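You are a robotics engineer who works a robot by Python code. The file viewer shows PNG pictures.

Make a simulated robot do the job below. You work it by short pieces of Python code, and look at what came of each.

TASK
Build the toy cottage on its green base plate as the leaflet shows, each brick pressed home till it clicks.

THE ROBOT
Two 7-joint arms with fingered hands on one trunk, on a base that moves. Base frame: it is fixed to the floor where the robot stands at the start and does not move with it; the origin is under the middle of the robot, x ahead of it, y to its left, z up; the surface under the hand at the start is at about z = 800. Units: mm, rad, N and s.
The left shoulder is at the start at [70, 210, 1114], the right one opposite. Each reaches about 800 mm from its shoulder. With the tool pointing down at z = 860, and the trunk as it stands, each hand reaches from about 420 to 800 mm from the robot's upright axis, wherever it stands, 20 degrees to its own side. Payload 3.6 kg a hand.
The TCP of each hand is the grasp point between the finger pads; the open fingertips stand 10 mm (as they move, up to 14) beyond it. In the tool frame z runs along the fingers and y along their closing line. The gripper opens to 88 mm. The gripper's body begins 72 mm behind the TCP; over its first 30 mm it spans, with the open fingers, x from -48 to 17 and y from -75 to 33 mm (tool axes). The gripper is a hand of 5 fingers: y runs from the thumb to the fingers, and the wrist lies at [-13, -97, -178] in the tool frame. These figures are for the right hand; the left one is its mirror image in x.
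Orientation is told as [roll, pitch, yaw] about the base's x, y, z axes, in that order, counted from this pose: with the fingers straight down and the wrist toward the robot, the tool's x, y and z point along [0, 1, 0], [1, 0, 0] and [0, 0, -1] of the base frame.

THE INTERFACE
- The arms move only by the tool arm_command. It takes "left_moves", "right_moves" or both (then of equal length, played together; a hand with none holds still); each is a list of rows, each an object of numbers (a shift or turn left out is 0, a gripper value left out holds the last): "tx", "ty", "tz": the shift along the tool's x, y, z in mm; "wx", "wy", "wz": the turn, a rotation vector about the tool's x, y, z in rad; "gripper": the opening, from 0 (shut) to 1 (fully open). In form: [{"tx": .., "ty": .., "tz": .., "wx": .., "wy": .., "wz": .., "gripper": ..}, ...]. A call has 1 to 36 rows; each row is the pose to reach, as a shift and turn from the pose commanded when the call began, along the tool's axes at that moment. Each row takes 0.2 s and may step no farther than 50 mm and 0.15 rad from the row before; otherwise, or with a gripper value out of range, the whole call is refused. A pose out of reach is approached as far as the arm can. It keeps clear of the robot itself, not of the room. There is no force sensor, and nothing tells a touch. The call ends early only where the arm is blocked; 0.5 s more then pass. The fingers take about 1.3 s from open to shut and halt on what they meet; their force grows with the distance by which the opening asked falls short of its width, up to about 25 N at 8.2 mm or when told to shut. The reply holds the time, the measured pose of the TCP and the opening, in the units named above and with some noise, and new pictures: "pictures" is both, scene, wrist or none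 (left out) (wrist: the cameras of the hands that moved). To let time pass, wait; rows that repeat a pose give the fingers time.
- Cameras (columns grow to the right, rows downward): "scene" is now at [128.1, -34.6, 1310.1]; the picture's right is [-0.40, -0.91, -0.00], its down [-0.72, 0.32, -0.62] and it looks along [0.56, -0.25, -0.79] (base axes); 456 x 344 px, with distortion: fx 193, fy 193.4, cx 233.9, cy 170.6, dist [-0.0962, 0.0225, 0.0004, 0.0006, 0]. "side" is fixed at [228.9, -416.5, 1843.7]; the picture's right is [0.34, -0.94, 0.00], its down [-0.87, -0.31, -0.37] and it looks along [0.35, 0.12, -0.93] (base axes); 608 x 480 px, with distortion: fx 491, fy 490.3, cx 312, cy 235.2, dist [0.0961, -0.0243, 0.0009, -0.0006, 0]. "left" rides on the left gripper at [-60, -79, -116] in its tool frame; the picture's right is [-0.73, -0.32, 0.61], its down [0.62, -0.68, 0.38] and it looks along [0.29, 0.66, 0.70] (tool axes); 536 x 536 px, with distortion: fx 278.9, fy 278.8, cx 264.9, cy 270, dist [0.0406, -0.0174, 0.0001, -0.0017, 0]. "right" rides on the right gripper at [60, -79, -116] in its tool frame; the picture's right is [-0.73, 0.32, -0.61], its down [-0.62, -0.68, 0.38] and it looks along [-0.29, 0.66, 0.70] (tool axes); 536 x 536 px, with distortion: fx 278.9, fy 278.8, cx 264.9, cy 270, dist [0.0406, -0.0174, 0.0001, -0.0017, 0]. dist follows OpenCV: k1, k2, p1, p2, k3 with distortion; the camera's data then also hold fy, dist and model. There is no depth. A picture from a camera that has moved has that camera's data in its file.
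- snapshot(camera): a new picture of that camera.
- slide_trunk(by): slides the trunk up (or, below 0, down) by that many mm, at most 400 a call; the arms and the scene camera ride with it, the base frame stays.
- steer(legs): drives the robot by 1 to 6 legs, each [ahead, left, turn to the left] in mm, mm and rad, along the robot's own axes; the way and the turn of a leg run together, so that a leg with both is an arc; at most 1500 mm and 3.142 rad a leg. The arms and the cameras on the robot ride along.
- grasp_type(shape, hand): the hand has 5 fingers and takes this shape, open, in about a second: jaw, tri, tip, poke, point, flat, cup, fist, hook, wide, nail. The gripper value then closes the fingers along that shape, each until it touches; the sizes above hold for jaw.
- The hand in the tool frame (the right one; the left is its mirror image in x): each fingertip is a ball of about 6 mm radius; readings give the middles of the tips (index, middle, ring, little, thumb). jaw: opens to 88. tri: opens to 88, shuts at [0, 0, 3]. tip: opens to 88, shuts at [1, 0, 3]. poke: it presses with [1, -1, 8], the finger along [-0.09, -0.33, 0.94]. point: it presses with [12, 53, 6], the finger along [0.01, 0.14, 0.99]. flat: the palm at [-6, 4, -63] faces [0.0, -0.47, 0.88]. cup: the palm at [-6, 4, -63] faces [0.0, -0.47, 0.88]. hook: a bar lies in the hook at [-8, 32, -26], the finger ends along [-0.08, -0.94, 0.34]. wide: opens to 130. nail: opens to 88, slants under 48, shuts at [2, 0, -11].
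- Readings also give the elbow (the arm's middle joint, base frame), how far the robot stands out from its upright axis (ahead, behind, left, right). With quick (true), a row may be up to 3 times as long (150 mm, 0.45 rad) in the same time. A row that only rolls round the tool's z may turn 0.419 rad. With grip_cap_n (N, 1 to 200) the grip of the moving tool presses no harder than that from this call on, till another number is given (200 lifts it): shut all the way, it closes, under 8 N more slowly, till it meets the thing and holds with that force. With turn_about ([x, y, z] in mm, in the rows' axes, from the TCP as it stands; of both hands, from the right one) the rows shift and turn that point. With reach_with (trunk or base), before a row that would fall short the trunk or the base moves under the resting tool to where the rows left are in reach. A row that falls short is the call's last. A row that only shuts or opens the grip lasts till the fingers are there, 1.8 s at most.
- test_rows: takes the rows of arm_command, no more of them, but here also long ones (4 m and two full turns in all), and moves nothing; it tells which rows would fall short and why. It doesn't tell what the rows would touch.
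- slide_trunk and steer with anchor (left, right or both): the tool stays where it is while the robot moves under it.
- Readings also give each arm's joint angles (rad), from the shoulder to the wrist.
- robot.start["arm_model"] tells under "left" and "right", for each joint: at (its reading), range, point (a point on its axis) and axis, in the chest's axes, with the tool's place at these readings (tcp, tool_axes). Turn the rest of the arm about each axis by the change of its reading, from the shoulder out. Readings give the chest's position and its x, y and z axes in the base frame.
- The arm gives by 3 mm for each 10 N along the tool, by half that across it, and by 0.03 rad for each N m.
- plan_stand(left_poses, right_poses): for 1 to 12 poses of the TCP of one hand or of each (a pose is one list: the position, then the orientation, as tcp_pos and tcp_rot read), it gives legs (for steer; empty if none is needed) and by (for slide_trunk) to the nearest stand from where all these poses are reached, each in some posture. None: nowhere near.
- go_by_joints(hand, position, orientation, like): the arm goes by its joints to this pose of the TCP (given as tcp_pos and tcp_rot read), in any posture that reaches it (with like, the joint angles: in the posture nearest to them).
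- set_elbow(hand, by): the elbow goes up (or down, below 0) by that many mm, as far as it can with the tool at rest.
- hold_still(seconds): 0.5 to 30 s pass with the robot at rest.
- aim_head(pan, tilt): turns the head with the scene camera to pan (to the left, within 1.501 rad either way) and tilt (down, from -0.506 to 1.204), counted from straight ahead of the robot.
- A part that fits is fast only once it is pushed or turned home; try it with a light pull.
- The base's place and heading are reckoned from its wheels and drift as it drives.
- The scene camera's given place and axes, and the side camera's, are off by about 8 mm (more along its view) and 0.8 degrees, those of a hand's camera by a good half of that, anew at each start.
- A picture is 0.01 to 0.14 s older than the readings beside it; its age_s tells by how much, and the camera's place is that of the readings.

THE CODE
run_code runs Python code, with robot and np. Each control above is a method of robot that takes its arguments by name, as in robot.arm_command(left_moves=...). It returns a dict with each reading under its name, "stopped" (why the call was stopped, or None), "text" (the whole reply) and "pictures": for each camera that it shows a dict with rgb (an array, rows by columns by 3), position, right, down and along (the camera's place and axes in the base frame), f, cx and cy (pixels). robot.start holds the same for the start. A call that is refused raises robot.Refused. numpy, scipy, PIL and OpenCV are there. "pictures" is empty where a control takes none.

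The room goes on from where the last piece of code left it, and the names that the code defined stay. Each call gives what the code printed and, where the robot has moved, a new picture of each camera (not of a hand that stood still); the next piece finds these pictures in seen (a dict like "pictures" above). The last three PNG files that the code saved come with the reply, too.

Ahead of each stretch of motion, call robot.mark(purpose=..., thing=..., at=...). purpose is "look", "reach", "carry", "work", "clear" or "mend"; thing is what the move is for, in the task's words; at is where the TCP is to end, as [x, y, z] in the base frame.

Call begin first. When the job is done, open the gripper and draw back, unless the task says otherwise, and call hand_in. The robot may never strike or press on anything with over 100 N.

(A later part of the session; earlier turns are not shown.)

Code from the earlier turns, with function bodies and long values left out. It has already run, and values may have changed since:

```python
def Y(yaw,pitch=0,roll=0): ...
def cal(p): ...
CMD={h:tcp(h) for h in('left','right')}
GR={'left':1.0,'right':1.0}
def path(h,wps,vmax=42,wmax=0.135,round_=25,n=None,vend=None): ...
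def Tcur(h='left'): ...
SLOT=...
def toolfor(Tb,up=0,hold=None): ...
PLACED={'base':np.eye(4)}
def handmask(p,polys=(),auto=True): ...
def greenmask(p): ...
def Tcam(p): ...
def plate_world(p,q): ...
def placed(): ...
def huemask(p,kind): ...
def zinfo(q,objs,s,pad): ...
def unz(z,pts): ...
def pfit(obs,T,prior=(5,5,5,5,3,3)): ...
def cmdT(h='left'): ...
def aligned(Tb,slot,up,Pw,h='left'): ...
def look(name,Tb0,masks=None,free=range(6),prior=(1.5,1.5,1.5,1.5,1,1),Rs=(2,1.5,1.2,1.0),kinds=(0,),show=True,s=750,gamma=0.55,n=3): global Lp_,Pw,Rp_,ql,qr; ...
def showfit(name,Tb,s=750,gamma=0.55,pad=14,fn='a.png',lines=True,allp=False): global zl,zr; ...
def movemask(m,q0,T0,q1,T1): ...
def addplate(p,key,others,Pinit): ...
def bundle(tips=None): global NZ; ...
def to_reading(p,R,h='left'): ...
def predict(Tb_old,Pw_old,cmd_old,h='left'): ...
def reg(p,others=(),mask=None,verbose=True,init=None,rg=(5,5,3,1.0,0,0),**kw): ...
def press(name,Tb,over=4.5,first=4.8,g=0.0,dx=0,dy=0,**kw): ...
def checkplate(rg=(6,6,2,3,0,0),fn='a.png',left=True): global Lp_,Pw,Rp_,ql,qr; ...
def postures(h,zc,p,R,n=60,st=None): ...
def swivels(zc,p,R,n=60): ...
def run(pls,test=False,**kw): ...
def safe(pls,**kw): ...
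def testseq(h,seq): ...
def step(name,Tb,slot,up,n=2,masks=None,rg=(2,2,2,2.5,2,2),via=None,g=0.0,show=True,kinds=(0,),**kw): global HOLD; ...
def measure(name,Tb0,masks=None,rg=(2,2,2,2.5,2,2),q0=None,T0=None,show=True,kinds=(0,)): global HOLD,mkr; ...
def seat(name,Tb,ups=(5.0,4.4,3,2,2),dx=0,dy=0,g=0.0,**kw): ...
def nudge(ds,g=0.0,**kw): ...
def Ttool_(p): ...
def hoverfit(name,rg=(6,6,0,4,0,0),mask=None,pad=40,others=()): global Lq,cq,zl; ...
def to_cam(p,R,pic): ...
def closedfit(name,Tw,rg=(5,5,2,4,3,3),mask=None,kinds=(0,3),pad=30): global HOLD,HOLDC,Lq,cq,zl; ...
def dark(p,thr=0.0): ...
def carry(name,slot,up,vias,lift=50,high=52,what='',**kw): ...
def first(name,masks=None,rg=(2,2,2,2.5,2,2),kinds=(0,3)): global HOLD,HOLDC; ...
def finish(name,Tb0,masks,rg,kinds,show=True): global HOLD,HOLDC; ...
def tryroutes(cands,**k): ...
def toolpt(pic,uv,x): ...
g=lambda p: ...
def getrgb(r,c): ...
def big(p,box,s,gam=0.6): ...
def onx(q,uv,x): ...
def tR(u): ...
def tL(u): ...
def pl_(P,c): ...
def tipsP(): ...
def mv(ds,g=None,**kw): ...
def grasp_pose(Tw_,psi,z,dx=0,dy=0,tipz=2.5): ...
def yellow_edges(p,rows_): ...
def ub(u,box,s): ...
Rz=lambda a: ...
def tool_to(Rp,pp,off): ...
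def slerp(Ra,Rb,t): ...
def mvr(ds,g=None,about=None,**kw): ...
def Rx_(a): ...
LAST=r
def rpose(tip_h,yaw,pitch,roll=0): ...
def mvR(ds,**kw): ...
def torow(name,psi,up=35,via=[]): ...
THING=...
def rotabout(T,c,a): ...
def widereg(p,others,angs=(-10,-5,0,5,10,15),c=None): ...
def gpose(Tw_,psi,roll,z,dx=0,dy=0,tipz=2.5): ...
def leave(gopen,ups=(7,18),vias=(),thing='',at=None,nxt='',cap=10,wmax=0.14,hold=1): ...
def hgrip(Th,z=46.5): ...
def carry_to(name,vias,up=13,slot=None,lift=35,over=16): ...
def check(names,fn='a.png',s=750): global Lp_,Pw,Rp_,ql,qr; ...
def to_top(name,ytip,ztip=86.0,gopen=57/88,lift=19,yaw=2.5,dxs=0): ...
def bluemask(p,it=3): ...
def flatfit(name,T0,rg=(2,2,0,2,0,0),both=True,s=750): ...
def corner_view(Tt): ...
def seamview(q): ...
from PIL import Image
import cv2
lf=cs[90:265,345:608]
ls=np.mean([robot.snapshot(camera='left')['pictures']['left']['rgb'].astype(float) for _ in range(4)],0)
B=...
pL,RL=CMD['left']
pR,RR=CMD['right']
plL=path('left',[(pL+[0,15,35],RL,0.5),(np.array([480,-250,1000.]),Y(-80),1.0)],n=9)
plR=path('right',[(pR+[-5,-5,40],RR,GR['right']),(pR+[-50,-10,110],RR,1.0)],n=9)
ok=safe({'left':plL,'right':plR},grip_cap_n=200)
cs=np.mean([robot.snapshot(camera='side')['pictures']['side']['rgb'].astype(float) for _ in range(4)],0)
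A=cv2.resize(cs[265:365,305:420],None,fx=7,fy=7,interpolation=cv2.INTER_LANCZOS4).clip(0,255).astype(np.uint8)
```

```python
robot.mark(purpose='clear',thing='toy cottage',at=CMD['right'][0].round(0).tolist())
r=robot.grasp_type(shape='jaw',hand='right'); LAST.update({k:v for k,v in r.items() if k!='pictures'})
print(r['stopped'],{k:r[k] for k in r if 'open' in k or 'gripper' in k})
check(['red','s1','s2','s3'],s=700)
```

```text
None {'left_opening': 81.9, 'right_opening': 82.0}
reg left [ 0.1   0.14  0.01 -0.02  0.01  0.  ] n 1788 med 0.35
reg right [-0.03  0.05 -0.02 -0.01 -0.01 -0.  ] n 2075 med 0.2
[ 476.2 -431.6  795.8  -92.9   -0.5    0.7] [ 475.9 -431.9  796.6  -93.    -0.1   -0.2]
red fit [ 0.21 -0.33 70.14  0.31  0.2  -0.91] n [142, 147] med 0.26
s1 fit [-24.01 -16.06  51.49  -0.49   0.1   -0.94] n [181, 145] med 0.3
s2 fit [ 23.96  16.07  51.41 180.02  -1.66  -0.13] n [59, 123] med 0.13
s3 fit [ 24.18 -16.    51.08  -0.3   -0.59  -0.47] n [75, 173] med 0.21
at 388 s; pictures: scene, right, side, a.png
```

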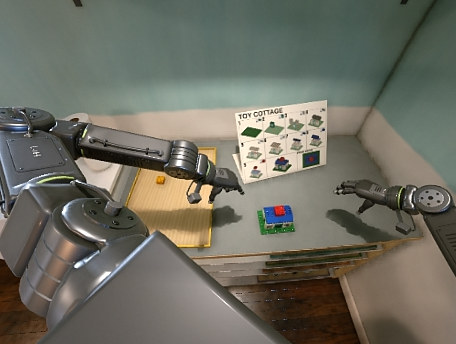

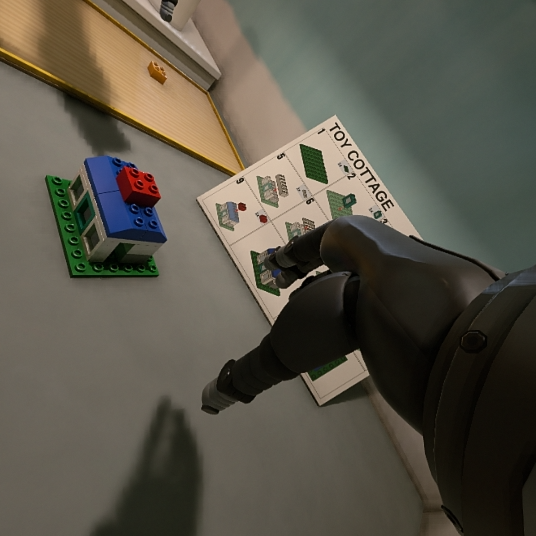

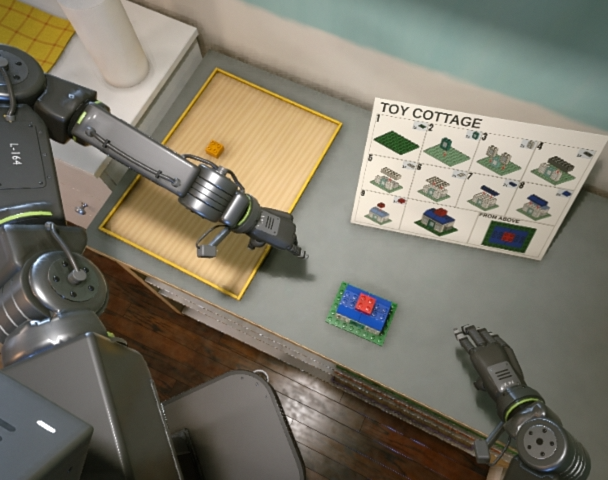

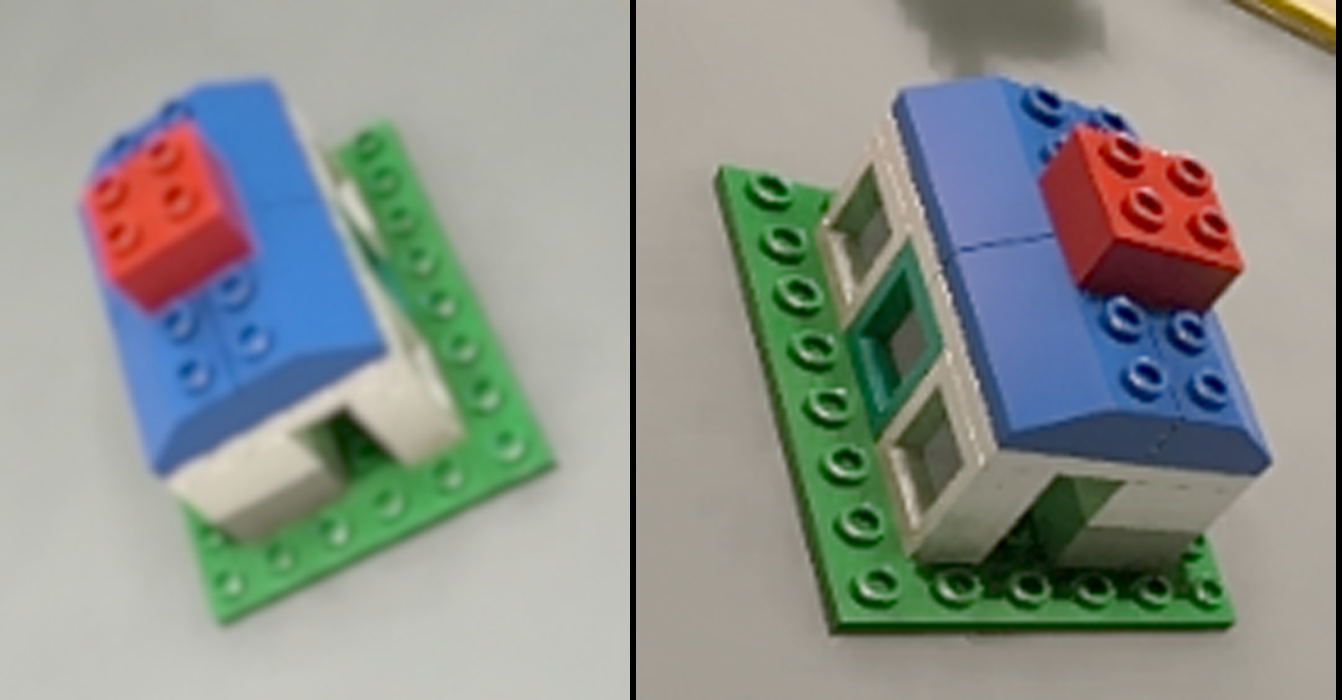

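Request:
hand_in()

```text
Handed in.
```

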